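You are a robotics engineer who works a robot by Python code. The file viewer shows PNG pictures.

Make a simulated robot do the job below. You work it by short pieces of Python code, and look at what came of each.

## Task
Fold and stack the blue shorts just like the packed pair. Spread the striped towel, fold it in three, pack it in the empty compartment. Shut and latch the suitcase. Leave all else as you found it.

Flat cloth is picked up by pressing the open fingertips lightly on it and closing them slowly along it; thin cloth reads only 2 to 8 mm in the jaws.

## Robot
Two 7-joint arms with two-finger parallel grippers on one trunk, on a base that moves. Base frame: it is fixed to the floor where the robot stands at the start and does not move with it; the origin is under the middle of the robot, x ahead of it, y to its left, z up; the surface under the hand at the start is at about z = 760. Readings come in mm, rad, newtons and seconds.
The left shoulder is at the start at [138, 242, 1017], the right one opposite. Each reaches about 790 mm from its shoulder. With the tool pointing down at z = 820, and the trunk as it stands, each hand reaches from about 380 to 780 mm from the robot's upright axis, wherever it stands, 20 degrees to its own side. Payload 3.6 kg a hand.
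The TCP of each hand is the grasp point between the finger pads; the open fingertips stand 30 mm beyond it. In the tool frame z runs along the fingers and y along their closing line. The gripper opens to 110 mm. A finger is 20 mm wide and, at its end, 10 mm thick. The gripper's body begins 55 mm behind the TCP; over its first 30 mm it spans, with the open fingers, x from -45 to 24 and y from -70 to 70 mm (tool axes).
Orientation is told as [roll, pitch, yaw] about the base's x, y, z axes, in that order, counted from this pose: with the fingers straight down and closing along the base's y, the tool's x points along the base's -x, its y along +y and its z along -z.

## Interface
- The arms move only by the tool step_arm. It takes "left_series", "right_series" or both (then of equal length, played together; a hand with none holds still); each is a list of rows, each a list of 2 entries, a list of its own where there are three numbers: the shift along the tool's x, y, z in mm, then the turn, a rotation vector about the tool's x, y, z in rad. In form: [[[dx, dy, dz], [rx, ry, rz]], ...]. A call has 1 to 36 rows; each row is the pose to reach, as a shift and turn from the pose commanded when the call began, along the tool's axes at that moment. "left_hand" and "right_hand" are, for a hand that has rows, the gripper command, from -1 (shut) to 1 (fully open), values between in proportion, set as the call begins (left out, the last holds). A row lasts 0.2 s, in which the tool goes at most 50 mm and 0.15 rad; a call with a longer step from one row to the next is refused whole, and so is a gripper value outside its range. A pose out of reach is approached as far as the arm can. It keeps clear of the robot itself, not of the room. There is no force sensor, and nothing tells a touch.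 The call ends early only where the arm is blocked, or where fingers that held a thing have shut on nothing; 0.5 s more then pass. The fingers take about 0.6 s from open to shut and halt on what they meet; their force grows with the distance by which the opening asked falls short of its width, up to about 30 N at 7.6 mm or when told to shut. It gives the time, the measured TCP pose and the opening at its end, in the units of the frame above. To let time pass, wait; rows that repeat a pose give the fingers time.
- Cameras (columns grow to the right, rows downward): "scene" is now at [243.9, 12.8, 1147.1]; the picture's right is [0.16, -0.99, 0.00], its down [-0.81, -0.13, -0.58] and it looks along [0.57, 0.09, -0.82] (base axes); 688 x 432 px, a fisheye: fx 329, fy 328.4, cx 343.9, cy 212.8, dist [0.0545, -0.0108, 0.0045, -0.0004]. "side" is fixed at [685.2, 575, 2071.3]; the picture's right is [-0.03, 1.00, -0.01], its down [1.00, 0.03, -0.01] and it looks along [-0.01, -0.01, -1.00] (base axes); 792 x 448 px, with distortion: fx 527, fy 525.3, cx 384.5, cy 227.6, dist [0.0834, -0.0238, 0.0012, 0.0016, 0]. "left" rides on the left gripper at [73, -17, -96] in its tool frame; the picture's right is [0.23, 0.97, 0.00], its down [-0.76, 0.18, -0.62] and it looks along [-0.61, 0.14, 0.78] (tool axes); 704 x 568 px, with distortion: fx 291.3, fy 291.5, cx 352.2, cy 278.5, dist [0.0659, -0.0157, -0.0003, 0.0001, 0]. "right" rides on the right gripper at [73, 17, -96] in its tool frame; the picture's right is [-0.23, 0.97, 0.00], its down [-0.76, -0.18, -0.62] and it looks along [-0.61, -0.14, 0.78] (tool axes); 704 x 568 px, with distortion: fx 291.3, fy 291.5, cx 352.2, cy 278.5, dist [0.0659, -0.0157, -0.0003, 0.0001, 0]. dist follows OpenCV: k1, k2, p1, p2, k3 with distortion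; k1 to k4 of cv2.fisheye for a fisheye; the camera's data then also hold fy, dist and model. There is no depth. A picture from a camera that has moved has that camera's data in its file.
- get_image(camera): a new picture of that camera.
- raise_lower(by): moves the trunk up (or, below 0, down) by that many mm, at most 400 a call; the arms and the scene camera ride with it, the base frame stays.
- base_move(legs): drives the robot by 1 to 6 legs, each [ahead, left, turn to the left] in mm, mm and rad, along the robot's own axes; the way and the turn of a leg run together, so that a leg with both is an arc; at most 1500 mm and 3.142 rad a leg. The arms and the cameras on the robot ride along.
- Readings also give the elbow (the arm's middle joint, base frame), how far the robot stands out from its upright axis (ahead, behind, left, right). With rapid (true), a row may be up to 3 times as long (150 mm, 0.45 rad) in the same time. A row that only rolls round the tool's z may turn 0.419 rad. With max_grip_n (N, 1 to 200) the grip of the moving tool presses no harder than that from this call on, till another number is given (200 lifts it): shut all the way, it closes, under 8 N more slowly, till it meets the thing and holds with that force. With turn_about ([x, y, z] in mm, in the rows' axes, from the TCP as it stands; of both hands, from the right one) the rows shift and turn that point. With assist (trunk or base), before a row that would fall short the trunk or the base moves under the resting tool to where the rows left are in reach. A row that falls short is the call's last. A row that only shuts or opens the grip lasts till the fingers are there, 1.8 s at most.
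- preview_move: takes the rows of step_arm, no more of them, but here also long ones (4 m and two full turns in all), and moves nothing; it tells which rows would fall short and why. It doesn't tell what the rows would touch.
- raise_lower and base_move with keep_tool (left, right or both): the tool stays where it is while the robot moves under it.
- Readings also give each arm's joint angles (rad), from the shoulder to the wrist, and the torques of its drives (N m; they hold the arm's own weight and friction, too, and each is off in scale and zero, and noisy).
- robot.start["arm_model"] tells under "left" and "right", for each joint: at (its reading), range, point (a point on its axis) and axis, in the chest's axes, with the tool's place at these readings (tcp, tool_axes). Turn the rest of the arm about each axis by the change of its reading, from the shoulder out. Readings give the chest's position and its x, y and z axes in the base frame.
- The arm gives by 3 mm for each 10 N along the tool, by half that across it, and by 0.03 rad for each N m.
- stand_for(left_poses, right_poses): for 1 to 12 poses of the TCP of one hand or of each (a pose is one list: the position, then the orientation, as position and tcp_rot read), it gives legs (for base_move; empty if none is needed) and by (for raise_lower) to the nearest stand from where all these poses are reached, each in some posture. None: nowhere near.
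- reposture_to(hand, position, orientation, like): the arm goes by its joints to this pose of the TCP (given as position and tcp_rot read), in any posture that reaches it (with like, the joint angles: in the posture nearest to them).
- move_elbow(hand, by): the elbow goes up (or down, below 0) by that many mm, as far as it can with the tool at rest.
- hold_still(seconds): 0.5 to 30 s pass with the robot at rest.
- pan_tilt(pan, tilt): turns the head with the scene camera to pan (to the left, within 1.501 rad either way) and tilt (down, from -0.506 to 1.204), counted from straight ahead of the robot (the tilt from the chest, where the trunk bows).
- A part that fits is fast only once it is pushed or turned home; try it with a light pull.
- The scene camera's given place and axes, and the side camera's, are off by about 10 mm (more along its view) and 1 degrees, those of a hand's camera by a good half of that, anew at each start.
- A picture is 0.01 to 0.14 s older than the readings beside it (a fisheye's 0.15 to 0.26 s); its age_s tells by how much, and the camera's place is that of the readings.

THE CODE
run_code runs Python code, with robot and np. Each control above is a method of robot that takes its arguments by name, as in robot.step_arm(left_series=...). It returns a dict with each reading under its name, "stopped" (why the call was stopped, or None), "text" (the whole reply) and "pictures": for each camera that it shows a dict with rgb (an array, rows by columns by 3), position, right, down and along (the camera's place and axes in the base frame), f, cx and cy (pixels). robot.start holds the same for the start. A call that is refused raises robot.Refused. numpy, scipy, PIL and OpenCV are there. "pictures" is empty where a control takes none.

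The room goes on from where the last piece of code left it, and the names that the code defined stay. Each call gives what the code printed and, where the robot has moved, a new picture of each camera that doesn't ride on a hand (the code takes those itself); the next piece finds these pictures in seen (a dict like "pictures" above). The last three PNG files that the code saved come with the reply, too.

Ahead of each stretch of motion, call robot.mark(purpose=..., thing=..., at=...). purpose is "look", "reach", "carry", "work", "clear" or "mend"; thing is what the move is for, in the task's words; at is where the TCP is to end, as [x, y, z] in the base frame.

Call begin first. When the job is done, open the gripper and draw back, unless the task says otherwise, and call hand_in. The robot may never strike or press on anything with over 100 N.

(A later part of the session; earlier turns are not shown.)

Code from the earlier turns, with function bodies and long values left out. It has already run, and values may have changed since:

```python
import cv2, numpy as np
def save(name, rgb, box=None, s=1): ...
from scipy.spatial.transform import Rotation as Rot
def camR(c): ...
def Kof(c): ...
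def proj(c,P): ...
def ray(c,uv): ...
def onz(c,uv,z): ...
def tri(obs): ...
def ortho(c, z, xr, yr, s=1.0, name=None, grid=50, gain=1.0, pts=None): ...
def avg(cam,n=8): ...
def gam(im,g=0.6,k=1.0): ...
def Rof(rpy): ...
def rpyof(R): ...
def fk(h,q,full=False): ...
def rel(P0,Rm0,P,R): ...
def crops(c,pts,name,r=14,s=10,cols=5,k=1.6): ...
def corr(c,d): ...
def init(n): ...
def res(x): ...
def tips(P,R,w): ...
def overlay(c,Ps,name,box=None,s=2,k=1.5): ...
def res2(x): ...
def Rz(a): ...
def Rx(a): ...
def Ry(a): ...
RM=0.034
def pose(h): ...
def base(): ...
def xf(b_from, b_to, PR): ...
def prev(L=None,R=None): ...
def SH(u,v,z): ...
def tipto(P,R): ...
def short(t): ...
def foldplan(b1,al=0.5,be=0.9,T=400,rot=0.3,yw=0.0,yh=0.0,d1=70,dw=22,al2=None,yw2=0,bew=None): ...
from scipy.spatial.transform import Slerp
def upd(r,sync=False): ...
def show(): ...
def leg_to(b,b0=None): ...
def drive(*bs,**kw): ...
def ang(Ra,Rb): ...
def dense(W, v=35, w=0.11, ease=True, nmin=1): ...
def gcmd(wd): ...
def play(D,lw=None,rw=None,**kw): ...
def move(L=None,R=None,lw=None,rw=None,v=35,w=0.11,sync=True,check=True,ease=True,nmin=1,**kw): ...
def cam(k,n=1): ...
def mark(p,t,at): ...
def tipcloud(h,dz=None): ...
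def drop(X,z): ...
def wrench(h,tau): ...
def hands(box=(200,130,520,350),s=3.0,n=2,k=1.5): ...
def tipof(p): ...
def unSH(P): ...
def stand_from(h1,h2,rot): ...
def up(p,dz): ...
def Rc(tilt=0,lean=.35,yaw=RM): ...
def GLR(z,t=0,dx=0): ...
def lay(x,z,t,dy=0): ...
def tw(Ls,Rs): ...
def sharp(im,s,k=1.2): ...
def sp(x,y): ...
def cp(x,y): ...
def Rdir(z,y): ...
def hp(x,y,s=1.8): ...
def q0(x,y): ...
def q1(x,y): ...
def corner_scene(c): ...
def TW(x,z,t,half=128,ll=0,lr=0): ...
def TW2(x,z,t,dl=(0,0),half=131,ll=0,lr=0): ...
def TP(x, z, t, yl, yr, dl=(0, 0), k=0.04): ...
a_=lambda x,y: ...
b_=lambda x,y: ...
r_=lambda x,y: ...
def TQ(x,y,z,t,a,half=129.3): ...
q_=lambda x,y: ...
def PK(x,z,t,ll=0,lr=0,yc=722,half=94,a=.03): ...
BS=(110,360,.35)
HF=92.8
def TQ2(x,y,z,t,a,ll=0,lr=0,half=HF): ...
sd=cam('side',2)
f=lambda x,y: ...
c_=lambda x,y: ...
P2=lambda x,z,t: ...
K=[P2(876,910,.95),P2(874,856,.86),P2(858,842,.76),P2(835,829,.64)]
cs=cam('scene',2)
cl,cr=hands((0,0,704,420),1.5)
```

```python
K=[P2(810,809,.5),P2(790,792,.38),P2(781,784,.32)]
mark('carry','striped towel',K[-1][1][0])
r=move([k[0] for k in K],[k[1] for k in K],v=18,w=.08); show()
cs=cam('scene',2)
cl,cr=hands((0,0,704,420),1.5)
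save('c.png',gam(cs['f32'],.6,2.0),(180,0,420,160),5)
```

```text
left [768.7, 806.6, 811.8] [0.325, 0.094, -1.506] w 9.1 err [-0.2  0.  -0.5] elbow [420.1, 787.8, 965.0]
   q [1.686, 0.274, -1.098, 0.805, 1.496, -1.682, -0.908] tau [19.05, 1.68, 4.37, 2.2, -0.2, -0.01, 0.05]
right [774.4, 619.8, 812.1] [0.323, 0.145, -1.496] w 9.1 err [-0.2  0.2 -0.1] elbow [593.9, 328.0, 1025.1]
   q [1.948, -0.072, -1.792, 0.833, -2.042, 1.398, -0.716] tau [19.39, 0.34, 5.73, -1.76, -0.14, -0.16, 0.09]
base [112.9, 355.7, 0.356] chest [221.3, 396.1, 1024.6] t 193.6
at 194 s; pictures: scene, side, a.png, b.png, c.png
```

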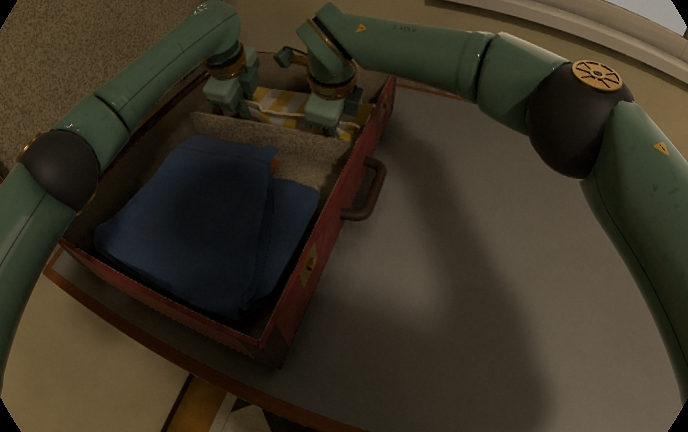

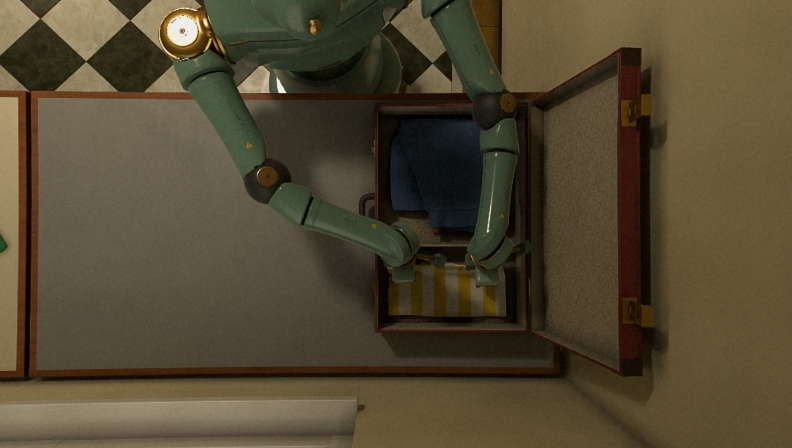

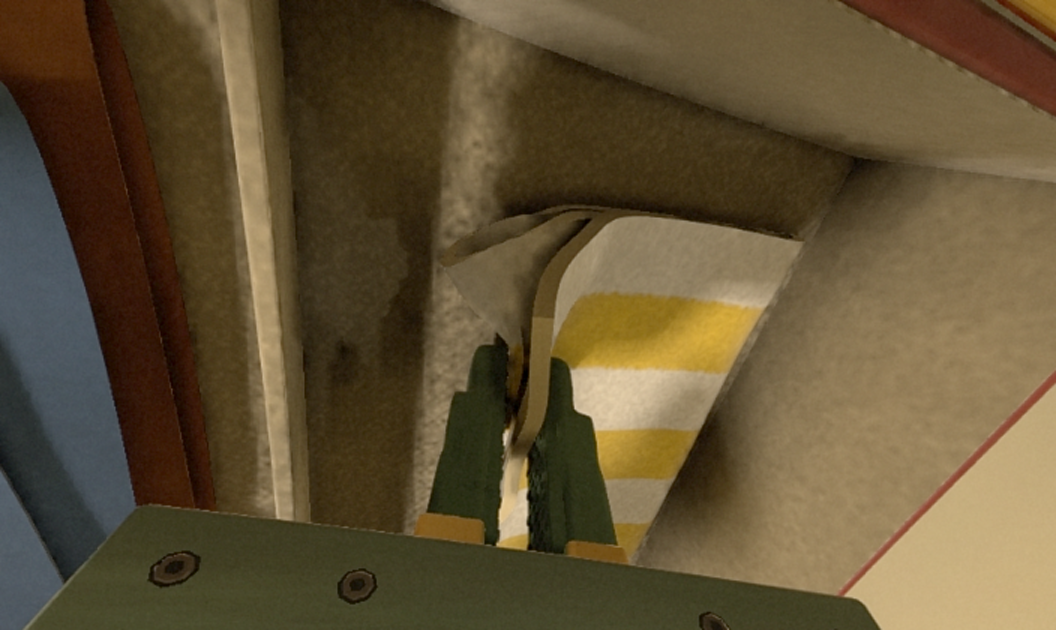

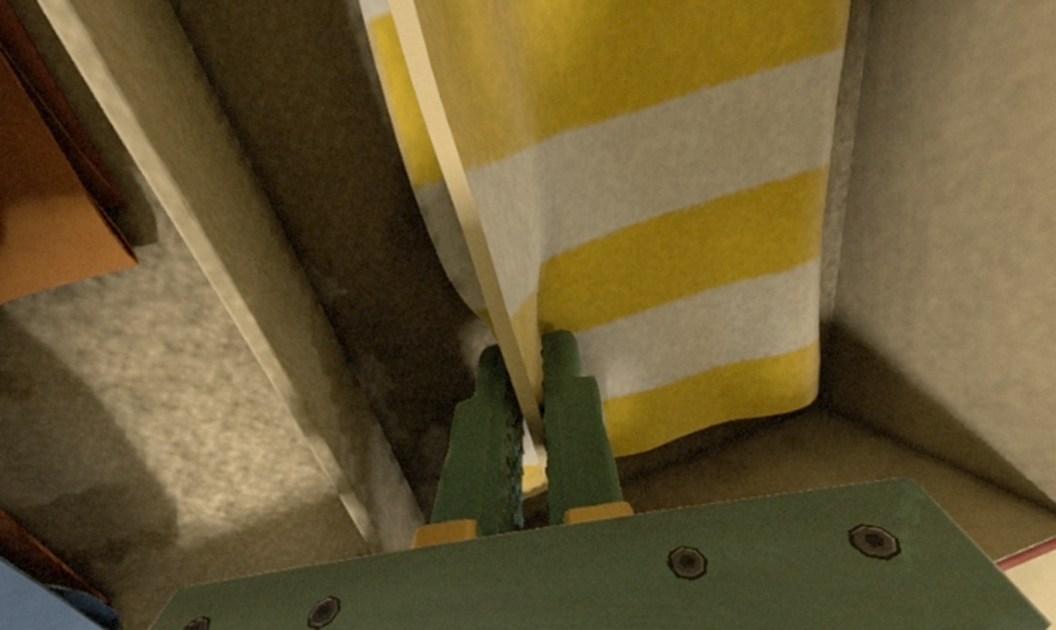

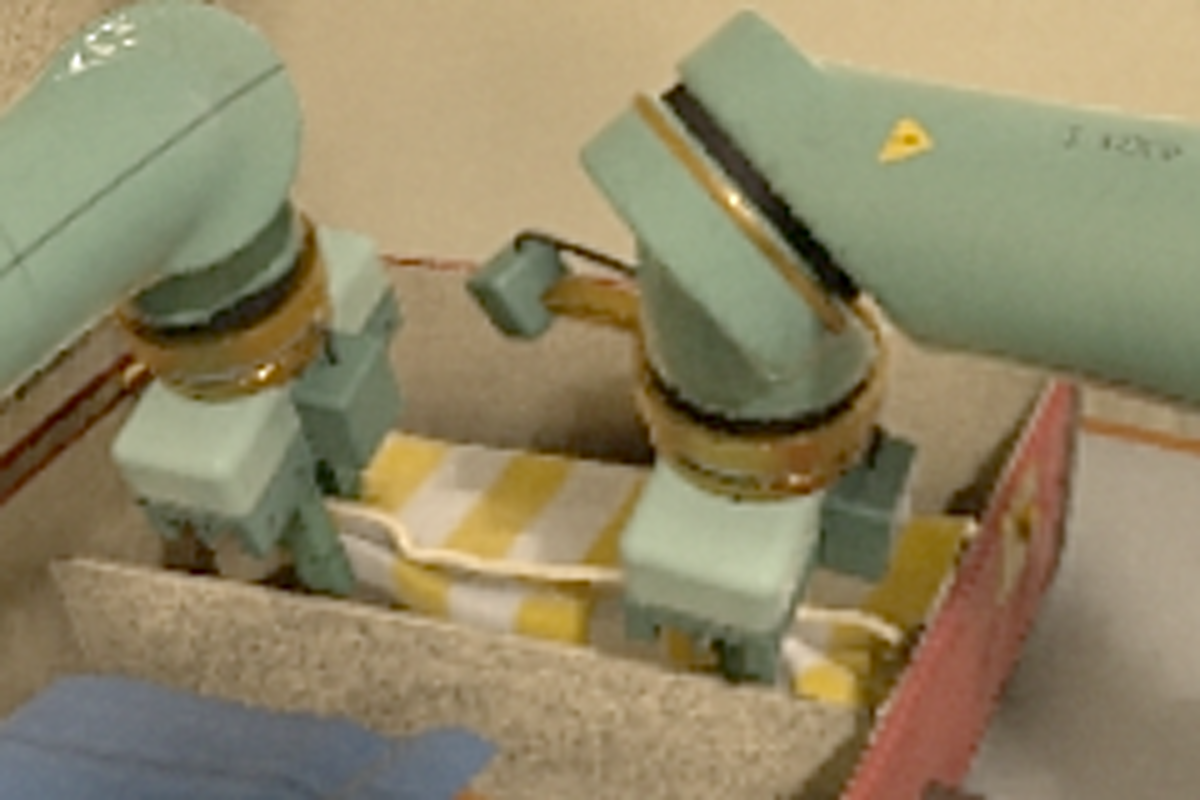

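```python
K=[P2(776,785,.32),P2(772,788,.33),P2(769,797,.34),P2(765,815,.35),P2(759,842,.37),P2(752,868,.4),P2(748,880,.42)]
mark('clear','striped towel',K[-1][1][0])
r=play({'left':[k[0] for k in K],'right':[k[1] for k in K]},lw=36,rw=36); show()
cs=cam('scene',2); sd=cam('side',2)
cl,cr=hands((0,0,704,420),1.5)
save('c.png',gam(cs['f32'],.6,2.0),(60,30,420,330),3.2)
```

```text
left [732.6, 805.8, 906.2] [0.42, 0.091, -1.494] w 36.1 err [-0.5  0.3 -1.1] elbow [386.0, 839.8, 992.0]
   q [1.766, 0.476, -1.091, 1.21, 1.66, -1.874, -0.646] tau [18.59, -0.35, 6.08, 2.07, -0.16, 0.08, 0.08]
right [738.5, 618.1, 907.0] [0.426, 0.139, -1.48] w 36.1 err [-0.3 -0.4 -0.1] elbow [595.8, 304.9, 1094.1]
   q [2.168, 0.0, -1.794, 1.133, -2.084, 1.518, -0.56] tau [18.87, 2.17, 6.89, -2.92, -0.49, -0.28, 0.05]
base [112.9, 355.7, 0.354] chest [221.3, 396.1, 1024.7] t 195.6
at 196 s; pictures: scene, side, a.png, b.png, c.png
```

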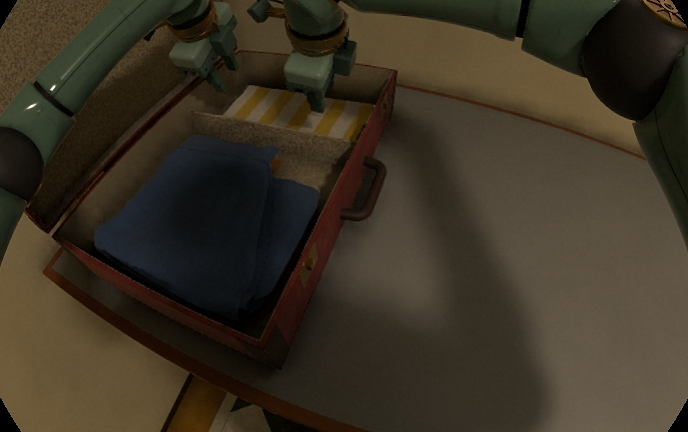

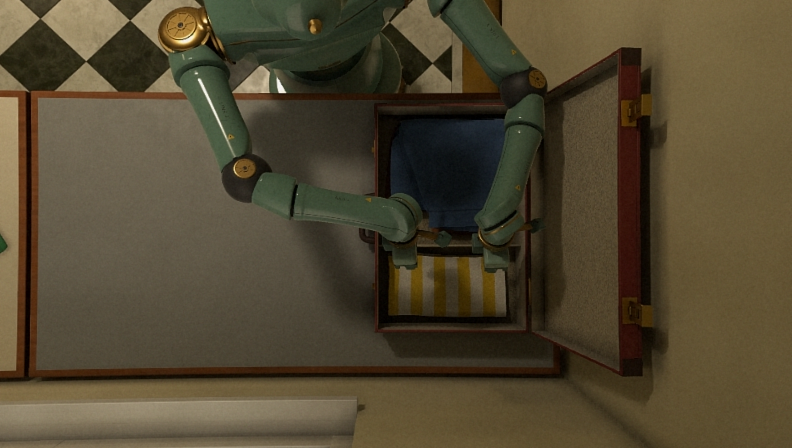

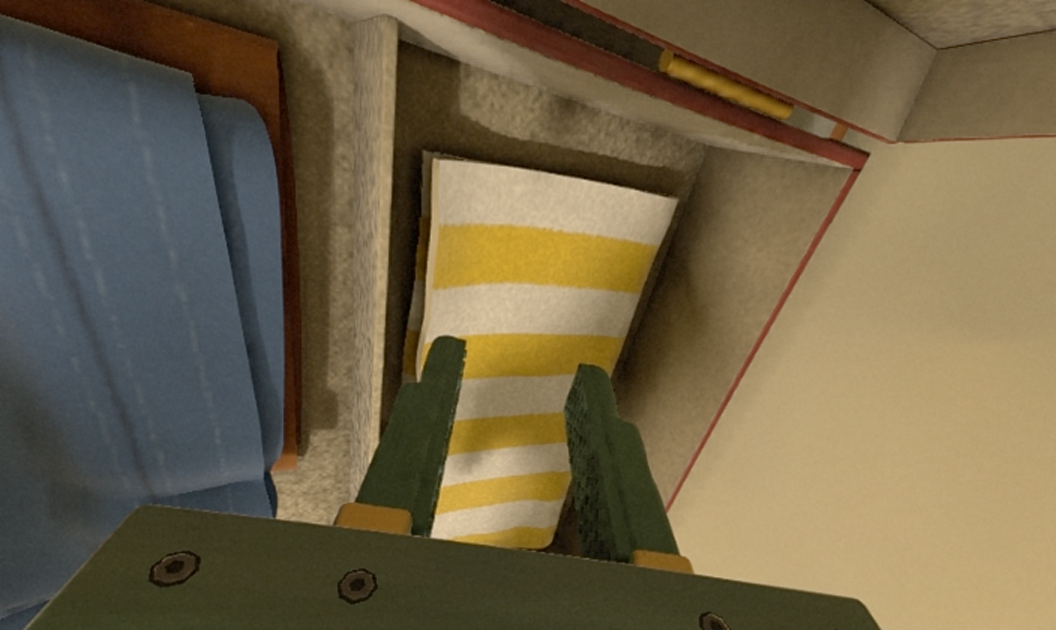

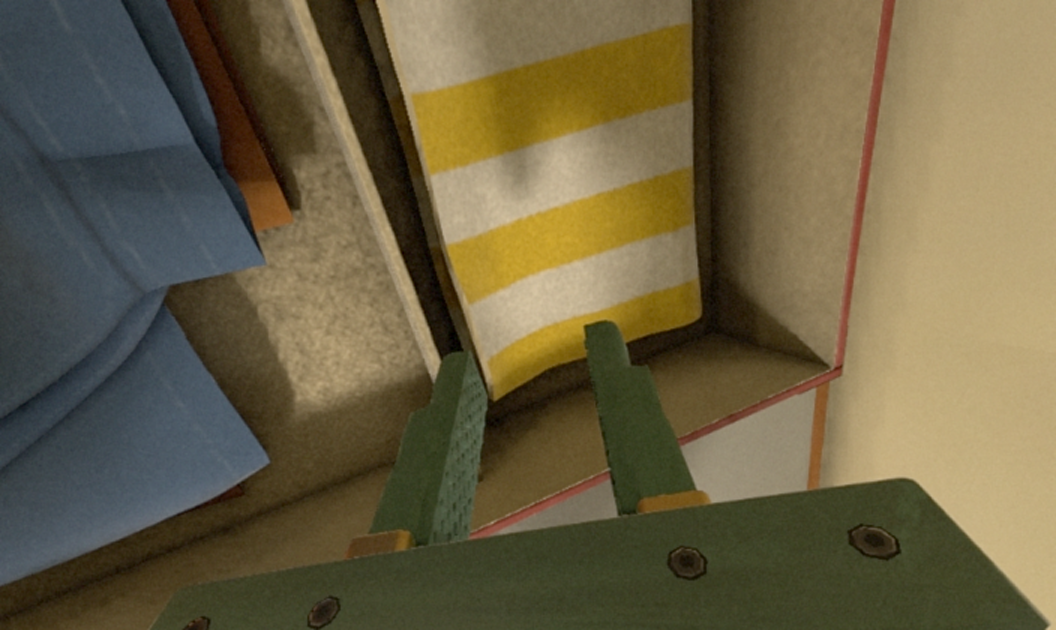

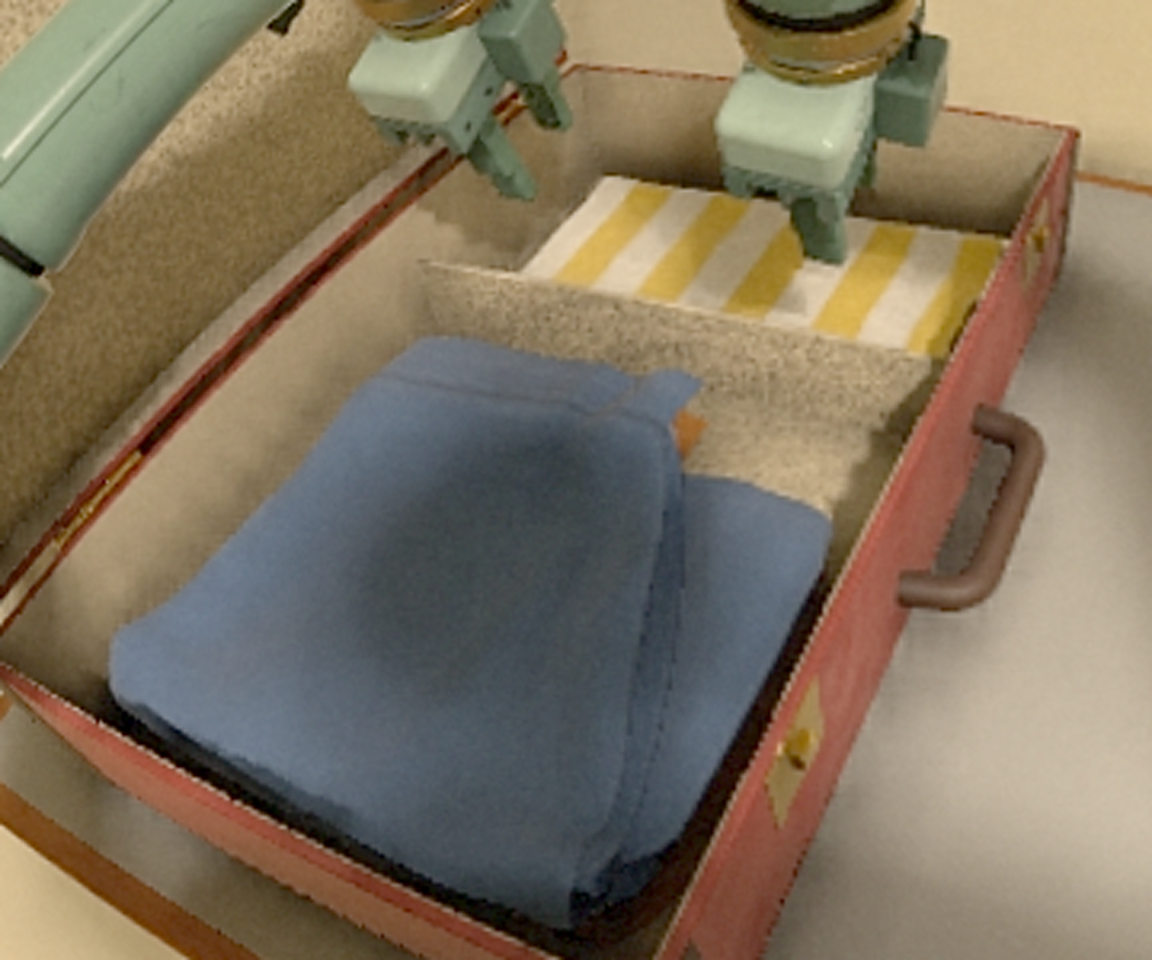

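```python
mark('look','suitcase',pose('right')[0])
r=robot.pan_tilt(pan=0.62,tilt=0.3); upd(r)
cs=cam('scene',6); sd=cam('side',8)
save('a.png',gam(cs['f32'],.6,1.6),None,2)
save('b.png',gam(sd['f32'],.7,1.6),(600,85,670,140),14); save('c.png',gam(sd['f32'],.7,1.6),(600,285,670,340),14)
```

```text
at 197 s; pictures: scene, side, a.png, b.png, c.png
```

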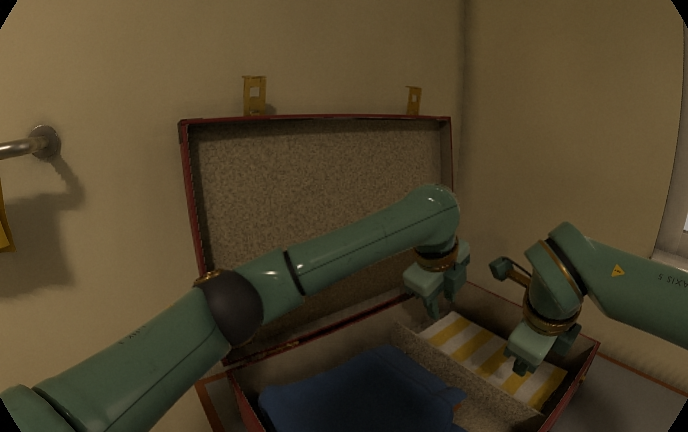

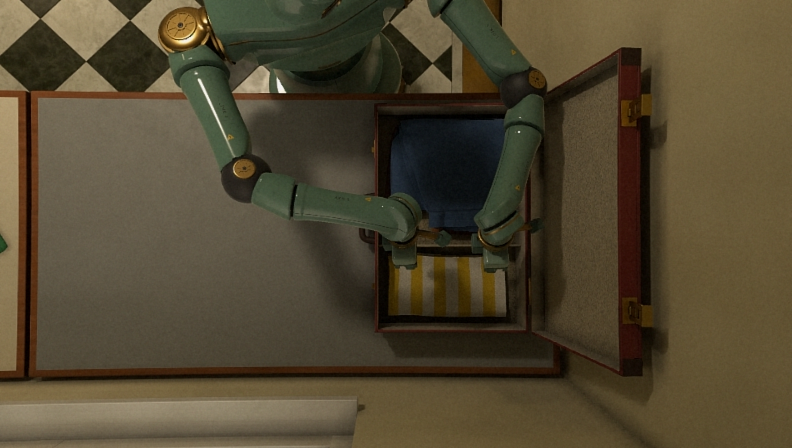

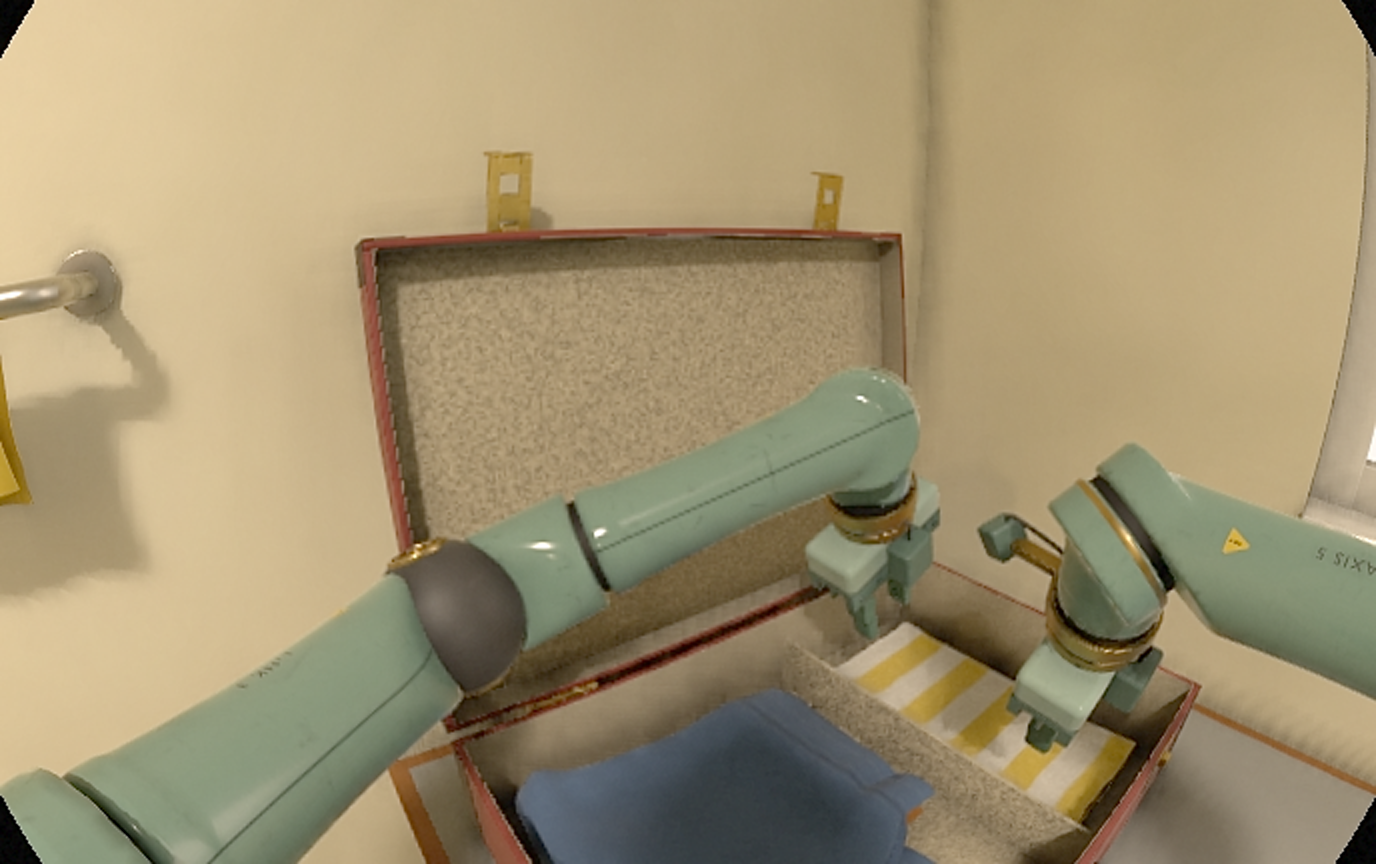

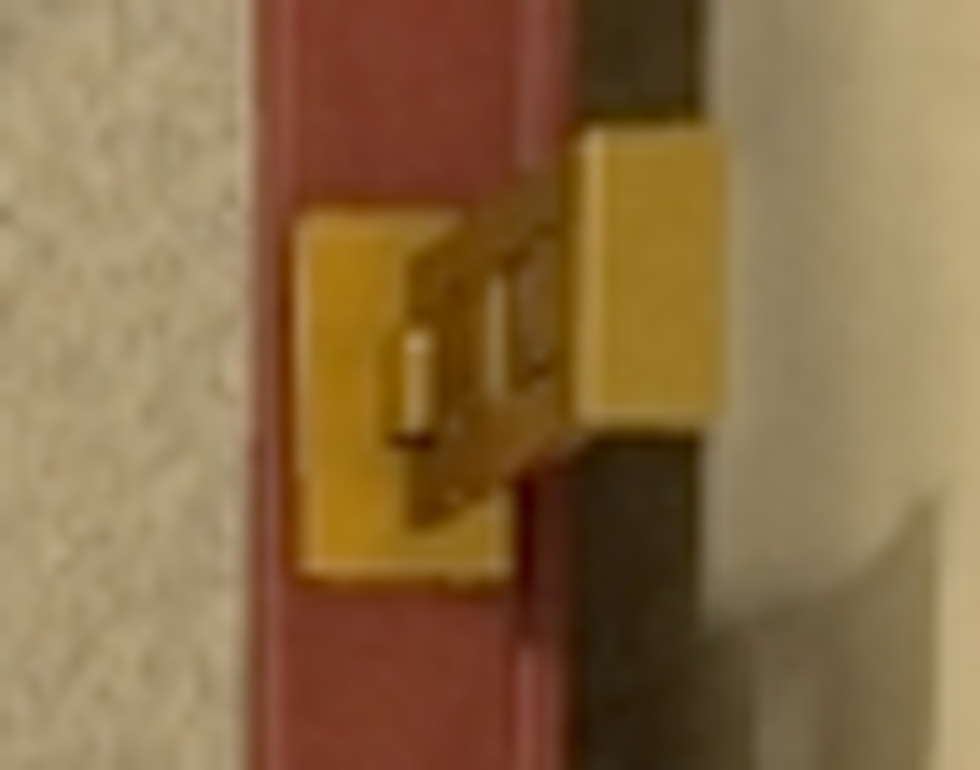

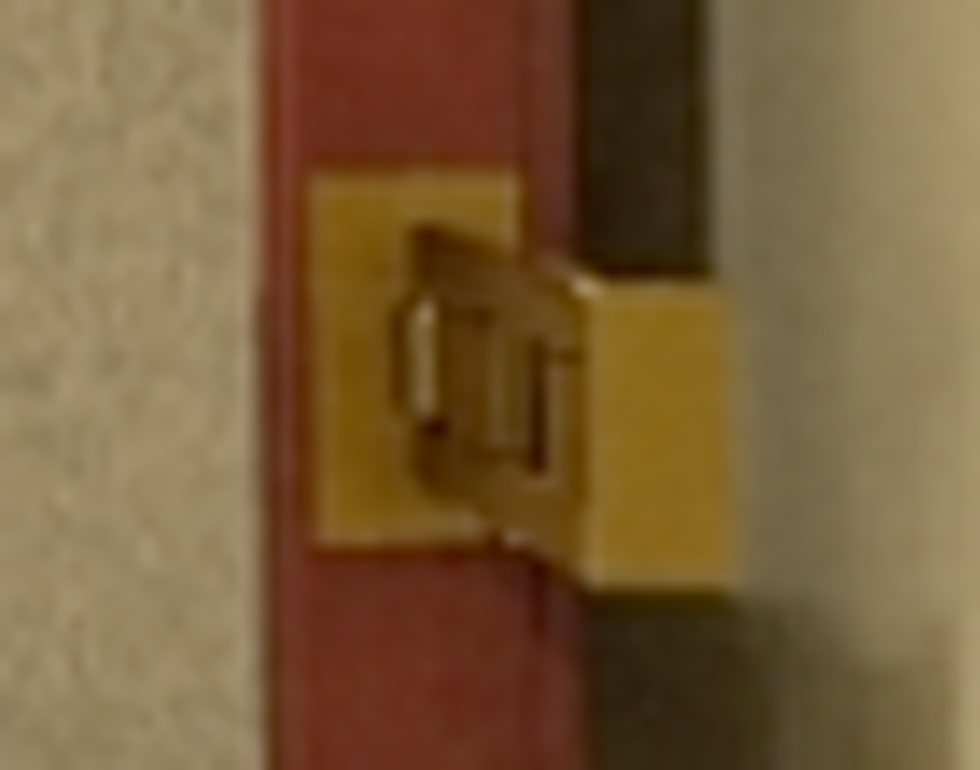

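```python
save('a.png',gam(cs['f32'],.6,1.6),(170,65,290,140),9); save('b.png',gam(cs['f32'],.6,1.6),(385,70,475,140),10)
save('c.png',gam(sd['f32'],.7,1.6),(500,30,680,390),3)
```

```text
at 197 s; pictures: a.png, b.png, c.png
```

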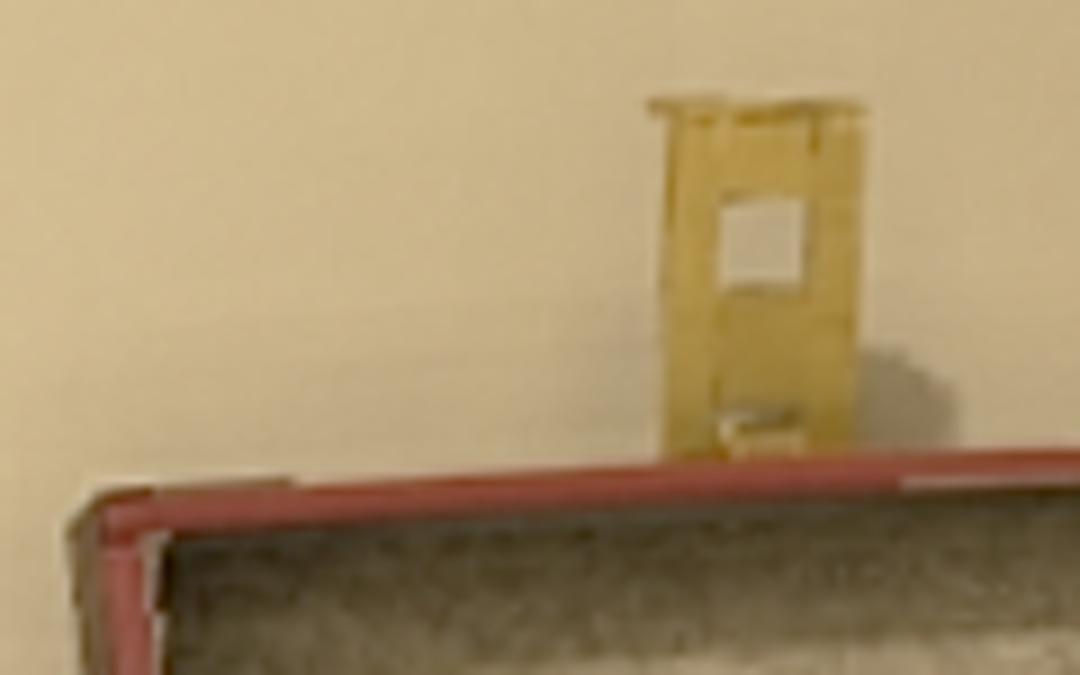

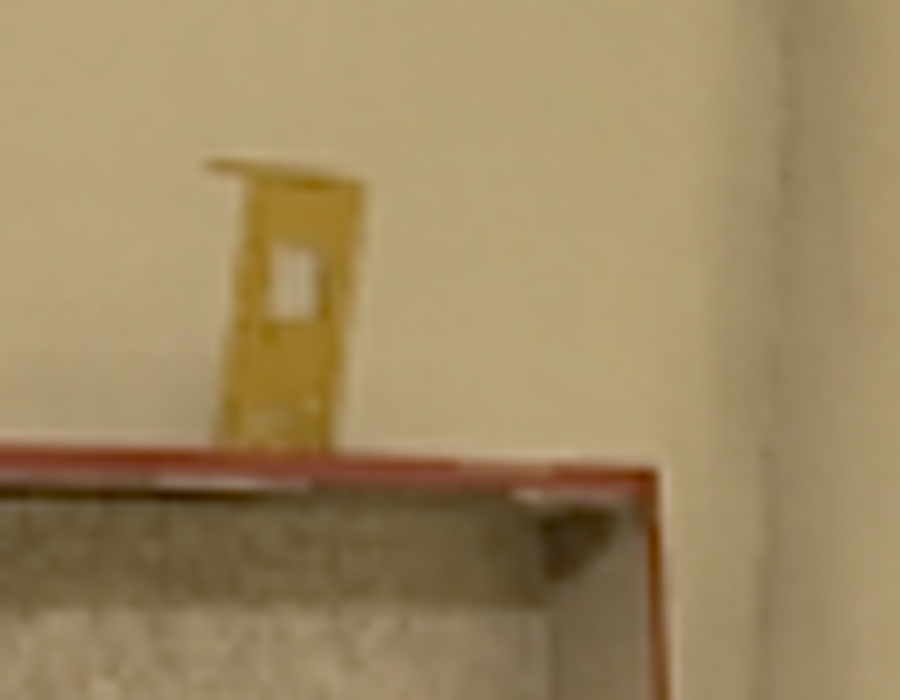

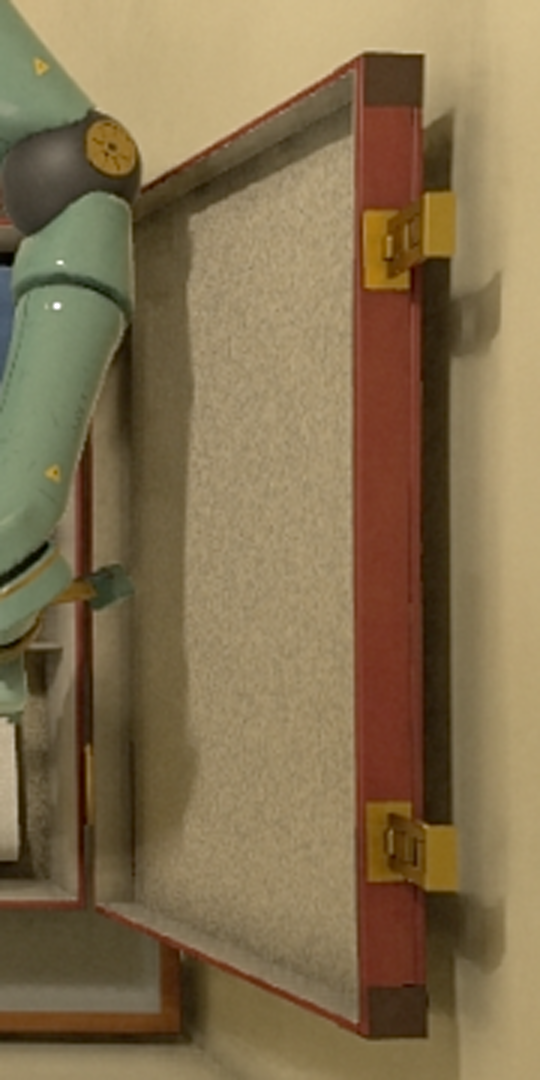

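```python
A=lambda x,y:(170+x/9-.5,65+y/9-.5); B=lambda x,y:(385+x/10-.5,70+y/10-.5); C=lambda x,y:(500+x/3-.5,30+y/3-.5)
D=lambda x,y:(600+x/14-.5,85+y/14-.5); E=lambda x,y:(600+x/14-.5,285+y/14-.5); S2=lambda x,y:(x/2-.5,y/2-.5)
T={}
for n,o in dict(rimNear=[(cs,A(100,497)),(sd,C(360,55))],backNear=[(cs,A(68,525)),(sd,C(423,56))],rimFar=[(cs,B(660,468)),(sd,C(363,1037))],
  h1tipN=[(cs,A(672,108)),(sd,D(580,130))],h1tipF=[(cs,A(868,105)),(sd,D(580,422))],h1lipN=[(cs,A(646,102)),(sd,D(726,128))],
  h2tipN=[(cs,B(248,178)),(sd,E(590,285))],h2tipF=[(cs,B(368,182)),(sd,E(592,590))],h2lipN=[(cs,B(203,163)),(sd,E(736,285))],
  h1knuck=[(cs,A(762,437)),(sd,D(415,385))],
  hingeFarLid=[(cl,f(895,143)),(sd,C(97,907))],baseFar=[(cl,f(868,155)),(sd,C(84,907))],
  baseFrontFar=[(cs,S2(1200,686)),(cr,f(843,372))],
  knuckFarN=[(cl,f(665,62)),(sd,C(88,745))],knuckFarF=[(cl,f(790,110)),(sd,C(89,823))]).items():
    T[n],e=tri(o); print(n,np.round(T[n],1),e)
print(np.round(onz(sd,(537,105),857)))
print('wall',onz(sd,(502,50),0),onz(sd,(560,372),760))
```

```text
rimNear [ 378.6  935.6 1206. ] [2.8, 2.8]
backNear [ 377.3  970.1 1201.8] [2.9, 2.9]
rimFar [ 904.1  954.  1207.7] [3.5, 3.5]
h1tipN [ 466.5  947.9 1259.4] [2.5, 2.5]
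h1tipF [ 498.2  948.9 1260.3] [2.4, 2.4]
h1lipN [ 466.7  961.8 1261.8] [2.6, 2.6]
h2tipN [ 784.4  960.8 1258.8] [3.7, 3.7]
h2tipF [ 816.9  960.5 1260.8] [3.6, 3.6]
h2lipN [ 783.8  973.6 1262.2] [3.0, 3.0]
h1knuck [ 482.1  954.2 1209. ] [2.6, 2.6]
hingeFarLid [906.4 907.4 856.3] [0.1, 0.1]
baseFar [908.6 901.4 846.7] [1.0, 1.0]
baseFrontFar [915.6 554.2 860.6] [3.5, 3.5]
knuckFarN [784.7 900.5 849. ] [0.6, 0.6]
knuckFarF [844.  902.5 851.2] [1.0, 1.0]
[[389. 903. 857.]]
wall [[-33.88202466 992.56833044   0.        ]] [[1017.92533643 1003.14044532  760.        ]]
at 197 s; pictures: none, as the robot has not moved
```

```python
U_=np.array([np.cos(RM),np.sin(RM),0]); V_=np.array([-np.sin(RM),np.cos(RM),0]); W_=np.array([0,0,1.])
H0=np.array([380.3,886.7,852.])
def er(th): return -np.cos(th)*V_+np.sin(th)*W_
def nn(th): return np.sin(th)*V_+np.cos(th)*W_
def fork(deg,be,ga,e=26,r=315,dn=0):
    th=np.radians(deg); d=np.cos(be)*U_-np.sin(be)*er(th); n=nn(th)
    z=np.cos(ga)*d+np.sin(ga)*n; y=np.cos(ga)*n-np.sin(ga)*d; x=np.cross(y,z)
    R=np.stack([x,y,z],1)
    return tipto(H0+r*er(th)+(17.5+dn)*n+e*z,R)
print(np.round(fork(0,.4,-.1)[1],2),np.round(Rc(1.3,0),2),np.round(fork(98,.5,.38)[1],2))
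DEG=[97.9,88,76,64,52,40,28,16,8,4]
def gam_(d): return np.interp(d,[4,30,70,97.9],[-.1,-.1,.15,.38])
def be_(d): return np.interp(d,[4,97.9],[.35,.5])
FK=[fork(d,be_(d),gam_(d)) for d in DEG]
pre=fork(97.9,.5,.38,-35)
B2=(100,250,.4)
RW=tipto([790,440,925],Rc(.25,.65))
for S1 in[(-170,250,.25),(-150,250,.25),(-130,240,.3),(-200,250,.2)]:
    b=base()
    p0=xf(b,S1,pose('left'))
    sl=Slerp([0,1],Rot.from_matrix([p0[1],pre[1]]))
    app=[tipto([440,690,1010],sl(.35).as_matrix()),tipto([350,820,1160],sl(.8).as_matrix()),pre]
    print(S1,np.round(tipof(p0)),short(prev([xf(S1,b,p) for p in app+FK])))
print(short(prev(None,[xf(B2,base(),RW)])))
r_=robot.preview_move(left_series=[[[0,0,-1],[0,0,0]]]); print(r_.keys())
print('bar',[np.round(cs['position']+ray(cs,uv)[0]*(1000-cs['position'][1])/ray(cs,uv)[0][1]) for uv in[(45,143),(0,150),(10,245)]])
```

```text
[[-0.42  0.09  0.9 ]
 [ 0.91  0.04  0.42]
 [ 0.    1.   -0.1 ]] [[-0.03  0.27  0.96]
 [ 1.    0.01  0.03]
 [-0.    0.96 -0.27]] [[-0.47 -0.36  0.8 ]
 [-0.14  0.93  0.33]
 [-0.87  0.05 -0.49]]
(-170, 250, 0.25) [506. 634. 879.] every row is in reach
(-150, 250, 0.25) [526. 634. 879.] every row is in reach
(-130, 240, 0.3) [526. 657. 879.] every row is in reach
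(-200, 250, 0.2) [494. 599. 879.] every row is in reach
every row is in reach
dict_keys(['stopped', 'text', 'every row is in reach', 'pictures'])
bar [array([ 189., 1000., 1197.]), array([ 121., 1000., 1198.]), array([ 104., 1000., 1068.])]
at 197 s; pictures: scene, side
```

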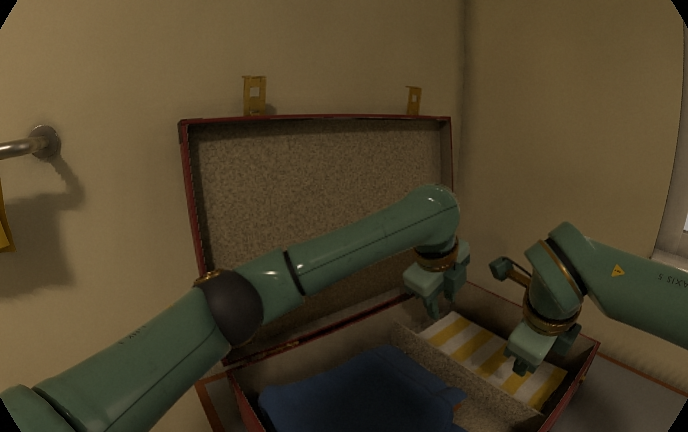

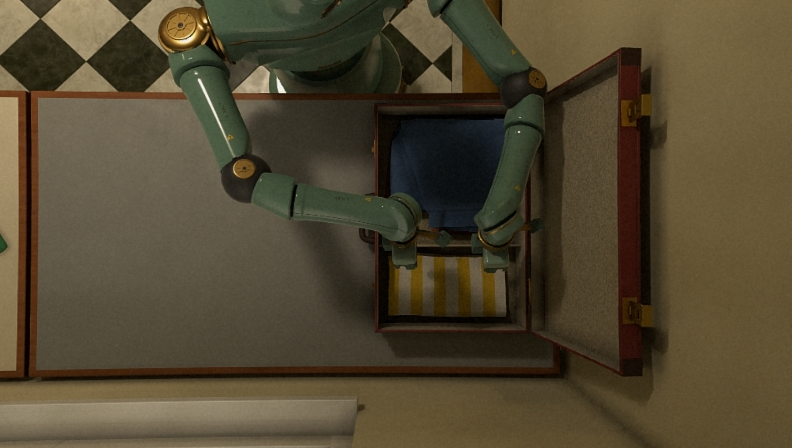

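```python
S1=(-170,250,.25)
mark('reach','suitcase lid',pre[0])
r=drive(S1); show()
p0=pose('left'); sl=Slerp([0,1],Rot.from_matrix([p0[1],pre[1]]))
pre=fork(97.9,.5,.38,-42)
app=[tipto([470,660,960],sl(.22).as_matrix()),tipto([405,735,1070],sl(.55).as_matrix()),tipto([338,845,1165],sl(.88).as_matrix()),pre]
q0=pose('right'); RWs=xf(B2,base(),RW); sr=Slerp([0,1],Rot.from_matrix([q0[1],RWs[1]]))
rr=[tipto(tipof(q0)*(1-s)+tipof(RWs)*s,sr(s).as_matrix()) for s in(.22,.55,.88,1)]
print(np.round(tipof(q0)),np.round(tipof(RWs)))
r=move(app,rr,lw=54,rw=0,v=36,w=.12,max_grip_n=30); show()
cs=cam('scene',2); sd=cam('side',2); cl=cam('left',2)
save('a.png',gam(cl['f32'],.7,1.3),None,1.6); save('b.png',gam(cs['f32'],.7,1.5),(130,60,400,300),4); save('c.png',gam(sd['f32'],.7,1.5),(500,0,720,160),5)
```

```text
legs [[-301.69, -16.48, -0.11]] took 2.3
left [491.6, 633.9, 907.3] [0.42, 0.091, -1.6] w 36.1 err [0. 0. 0.] elbow [151.0, 704.9, 992.0]
   q [1.766, 0.476, -1.091, 1.211, 1.662, -1.876, -0.644] tau [17.69, 0.2, 5.94, 1.72, -0.21, 0.2, -0.04]
right [477.7, 446.9, 907.7] [0.427, 0.14, -1.585] w 36.1 err [0. 0. 0.] elbow [304.1, 151.0, 1094.0]
   q [2.168, 0.0, -1.794, 1.133, -2.084, 1.518, -0.559] tau [17.83, 1.55, 6.65, -3.41, -0.44, -0.26, 0.05]
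base [-173.9, 248.1, 0.245] chest [-59.6, 280.1, 1025.0] t 199.3
[490. 451. 881.] [537. 329. 925.]
left [320.4, 923.7, 1196.3] [0.094, -1.052, 0.283] w 54.1 err [ 0.1  0.4 -0.7] elbow [-10.0, 814.9, 1066.1]
   q [2.07, 1.084, -0.784, 1.311, 1.632, -1.752, 0.668] tau [11.91, -2.32, 4.71, 0.83, -0.2, 0.55, -0.02]
right [529.4, 312.0, 947.9] [0.314, 0.626, -1.503] w 0.0 err [ 0.3  0.  -0.2] elbow [317.0, -34.9, 1048.0]
   q [2.004, 0.607, -1.48, 1.433, -1.803, 1.216, -0.803] tau [18.04, 0.17, 8.73, -0.16, 0.02, -0.45, 0.05]
base [-174.0, 248.1, 0.245] chest [-59.3, 280.2, 1024.9] t 203.8
at 204 s; pictures: scene, side, a.png, b.png, c.png
```

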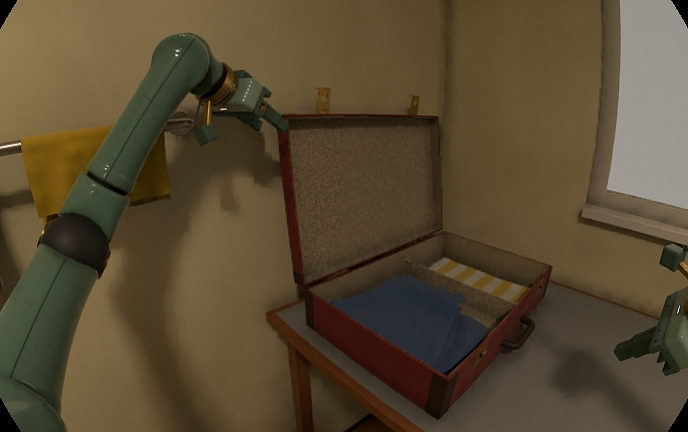

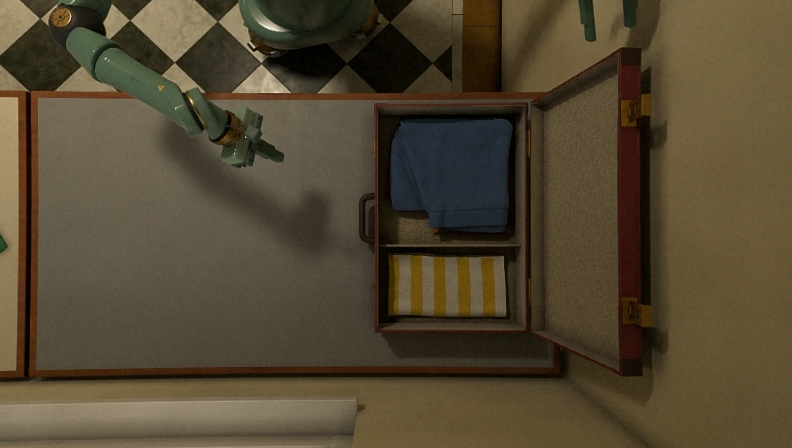

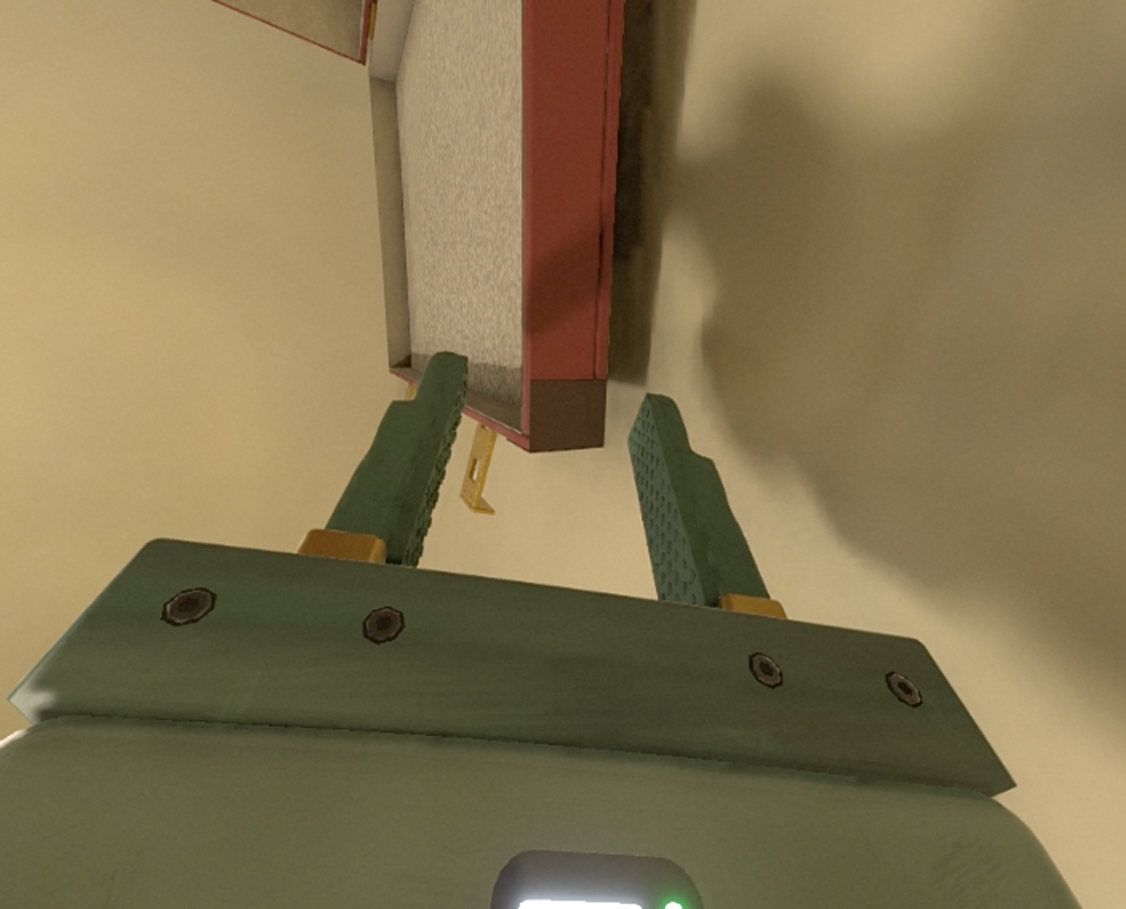

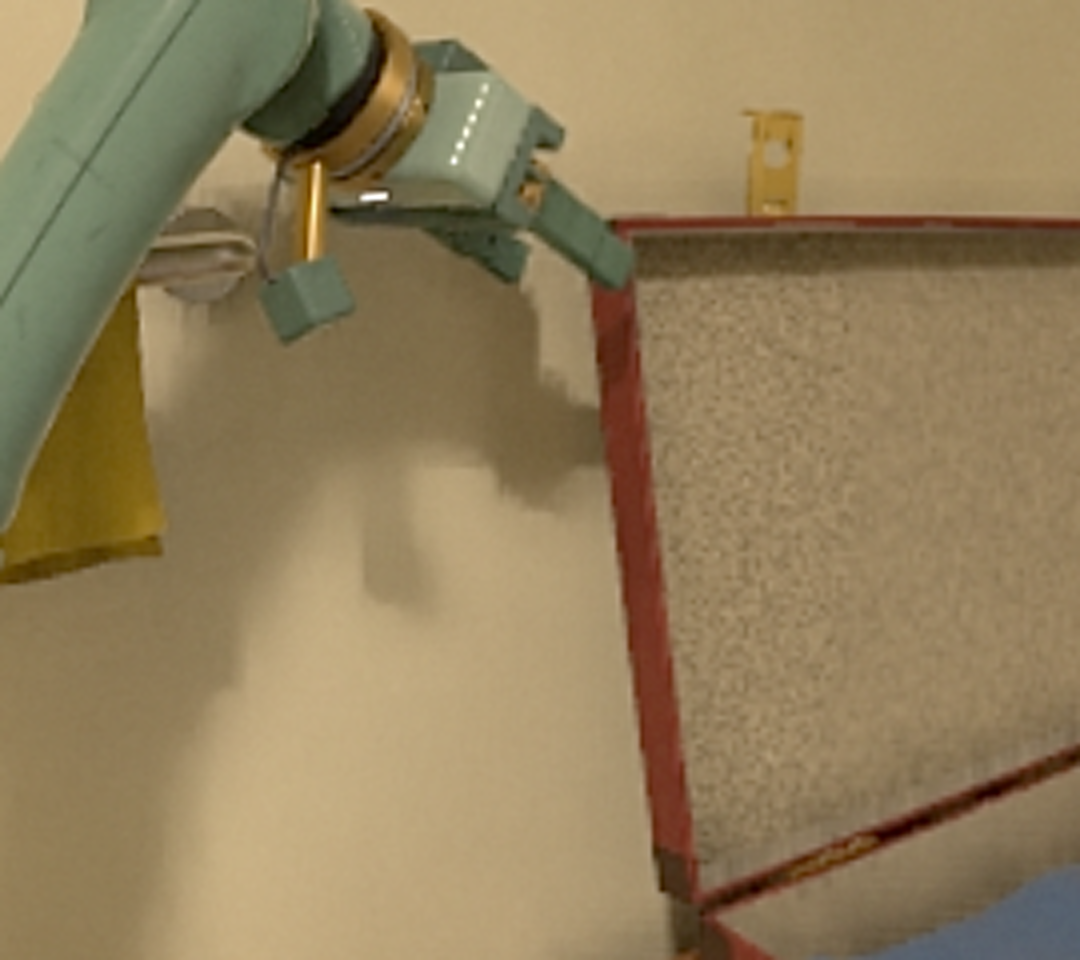

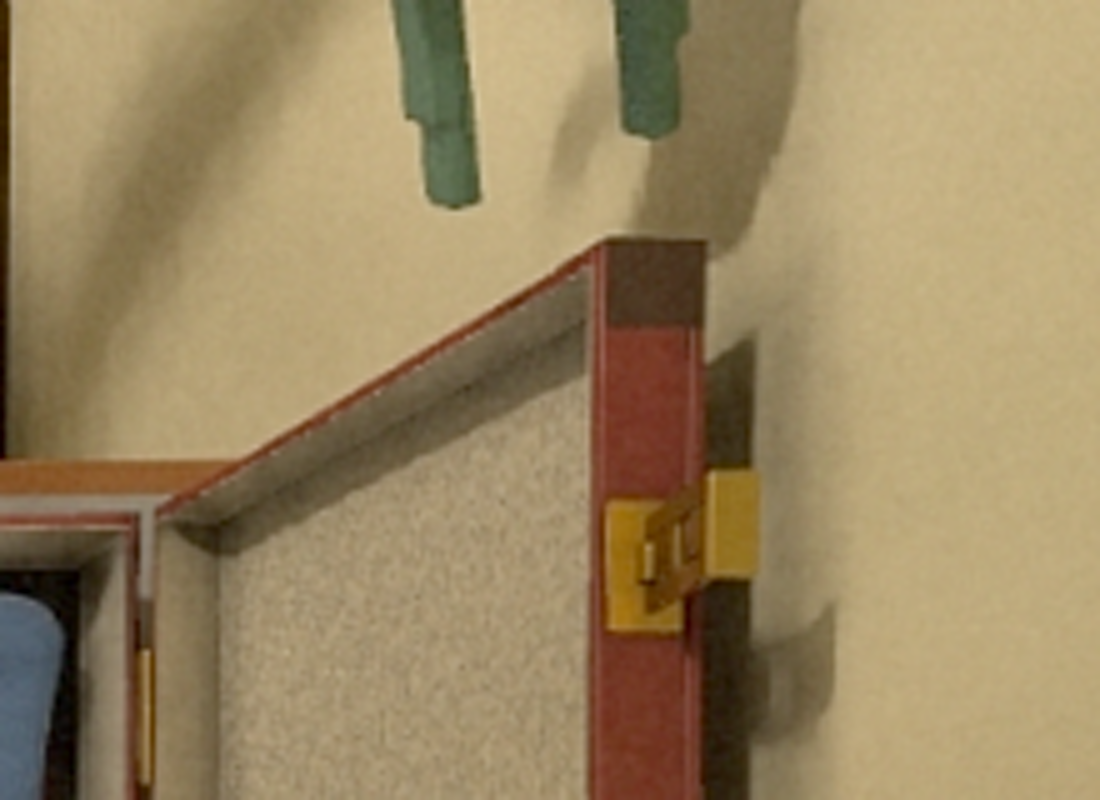

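```python
th=np.radians(97.9)
M=[H0+358*er(th),H0+358*er(th)+35*nn(th),H0+328*er(th),H0+328*er(th)+35*nn(th),H0+358*er(th)+526*U_]
print(np.round(proj(cl,M)*1.6+.3))
g_=lambda x,y:(x/1.6-.5,y/1.6-.5); s_=lambda x,y:(500+x/5-.5,y/5-.5); k_=lambda x,y:(130+x/4-.5,60+y/4-.5)
print(tri([(cl,g_(529,451)),(sd,s_(601,240))]),M[0]); print(tri([(cl,g_(603,446)),(sd,s_(705,241))]),M[1])
print('mount',np.round(cs['position']+ray(cs,k_(205,255))[0]*(1000-cs['position'][1])/ray(cs,k_(205,255))[0][1]))
# shadow corner of the lid on the wall, seen by two cameras
print('wall by shadow',tri([(cl,g_(646,385)),(sd,s_(755,335))]))
print('fingertips by side cam',tri([(cl,g_(655,396)),(sd,s_(650,137))]), tips(*pose('left'),54).round())
P,R=fork(97.9,.5,.38,26); print(tips(P,R,54).round())
```

```text
[[509. 453.]
 [588. 447.]
 [509. 375.]
 [591. 375.]
 [385. 372.]]
(array([ 377.69853446,  940.08015239, 1202.91096448]), [3.8, 3.8]) [ 378.62734729  935.87670965 1206.60238784]
(array([ 376.27706845,  973.54009457, 1198.68817801]), [3.1, 3.1]) [ 377.44886812  970.52450478 1201.79182873]
mount [ 193. 1000. 1199.]
wall by shadow (array([ 396.65858427, 1004.65551387, 1170.42983238]), [3.9, 3.9])
fingertips by side cam (array([ 334.63100103,  963.88556321, 1175.03962555]), [1.9, 1.9]) [[ 359.  910. 1189.]
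 [ 362.  901. 1188.]
 [ 349.  907. 1172.]
 [ 353.  898. 1171.]
 [ 340.  960. 1191.]
 [ 336.  970. 1192.]
 [ 330.  957. 1174.]
 [ 327.  967. 1175.]]
[[ 414.  932. 1156.]
 [ 417.  923. 1156.]
 [ 404.  929. 1139.]
 [ 408.  920. 1138.]
 [ 394.  983. 1159.]
 [ 391.  992. 1159.]
 [ 385.  980. 1141.]
 [ 381.  989. 1142.]]
at 204 s; pictures: none, as the robot has not moved
```

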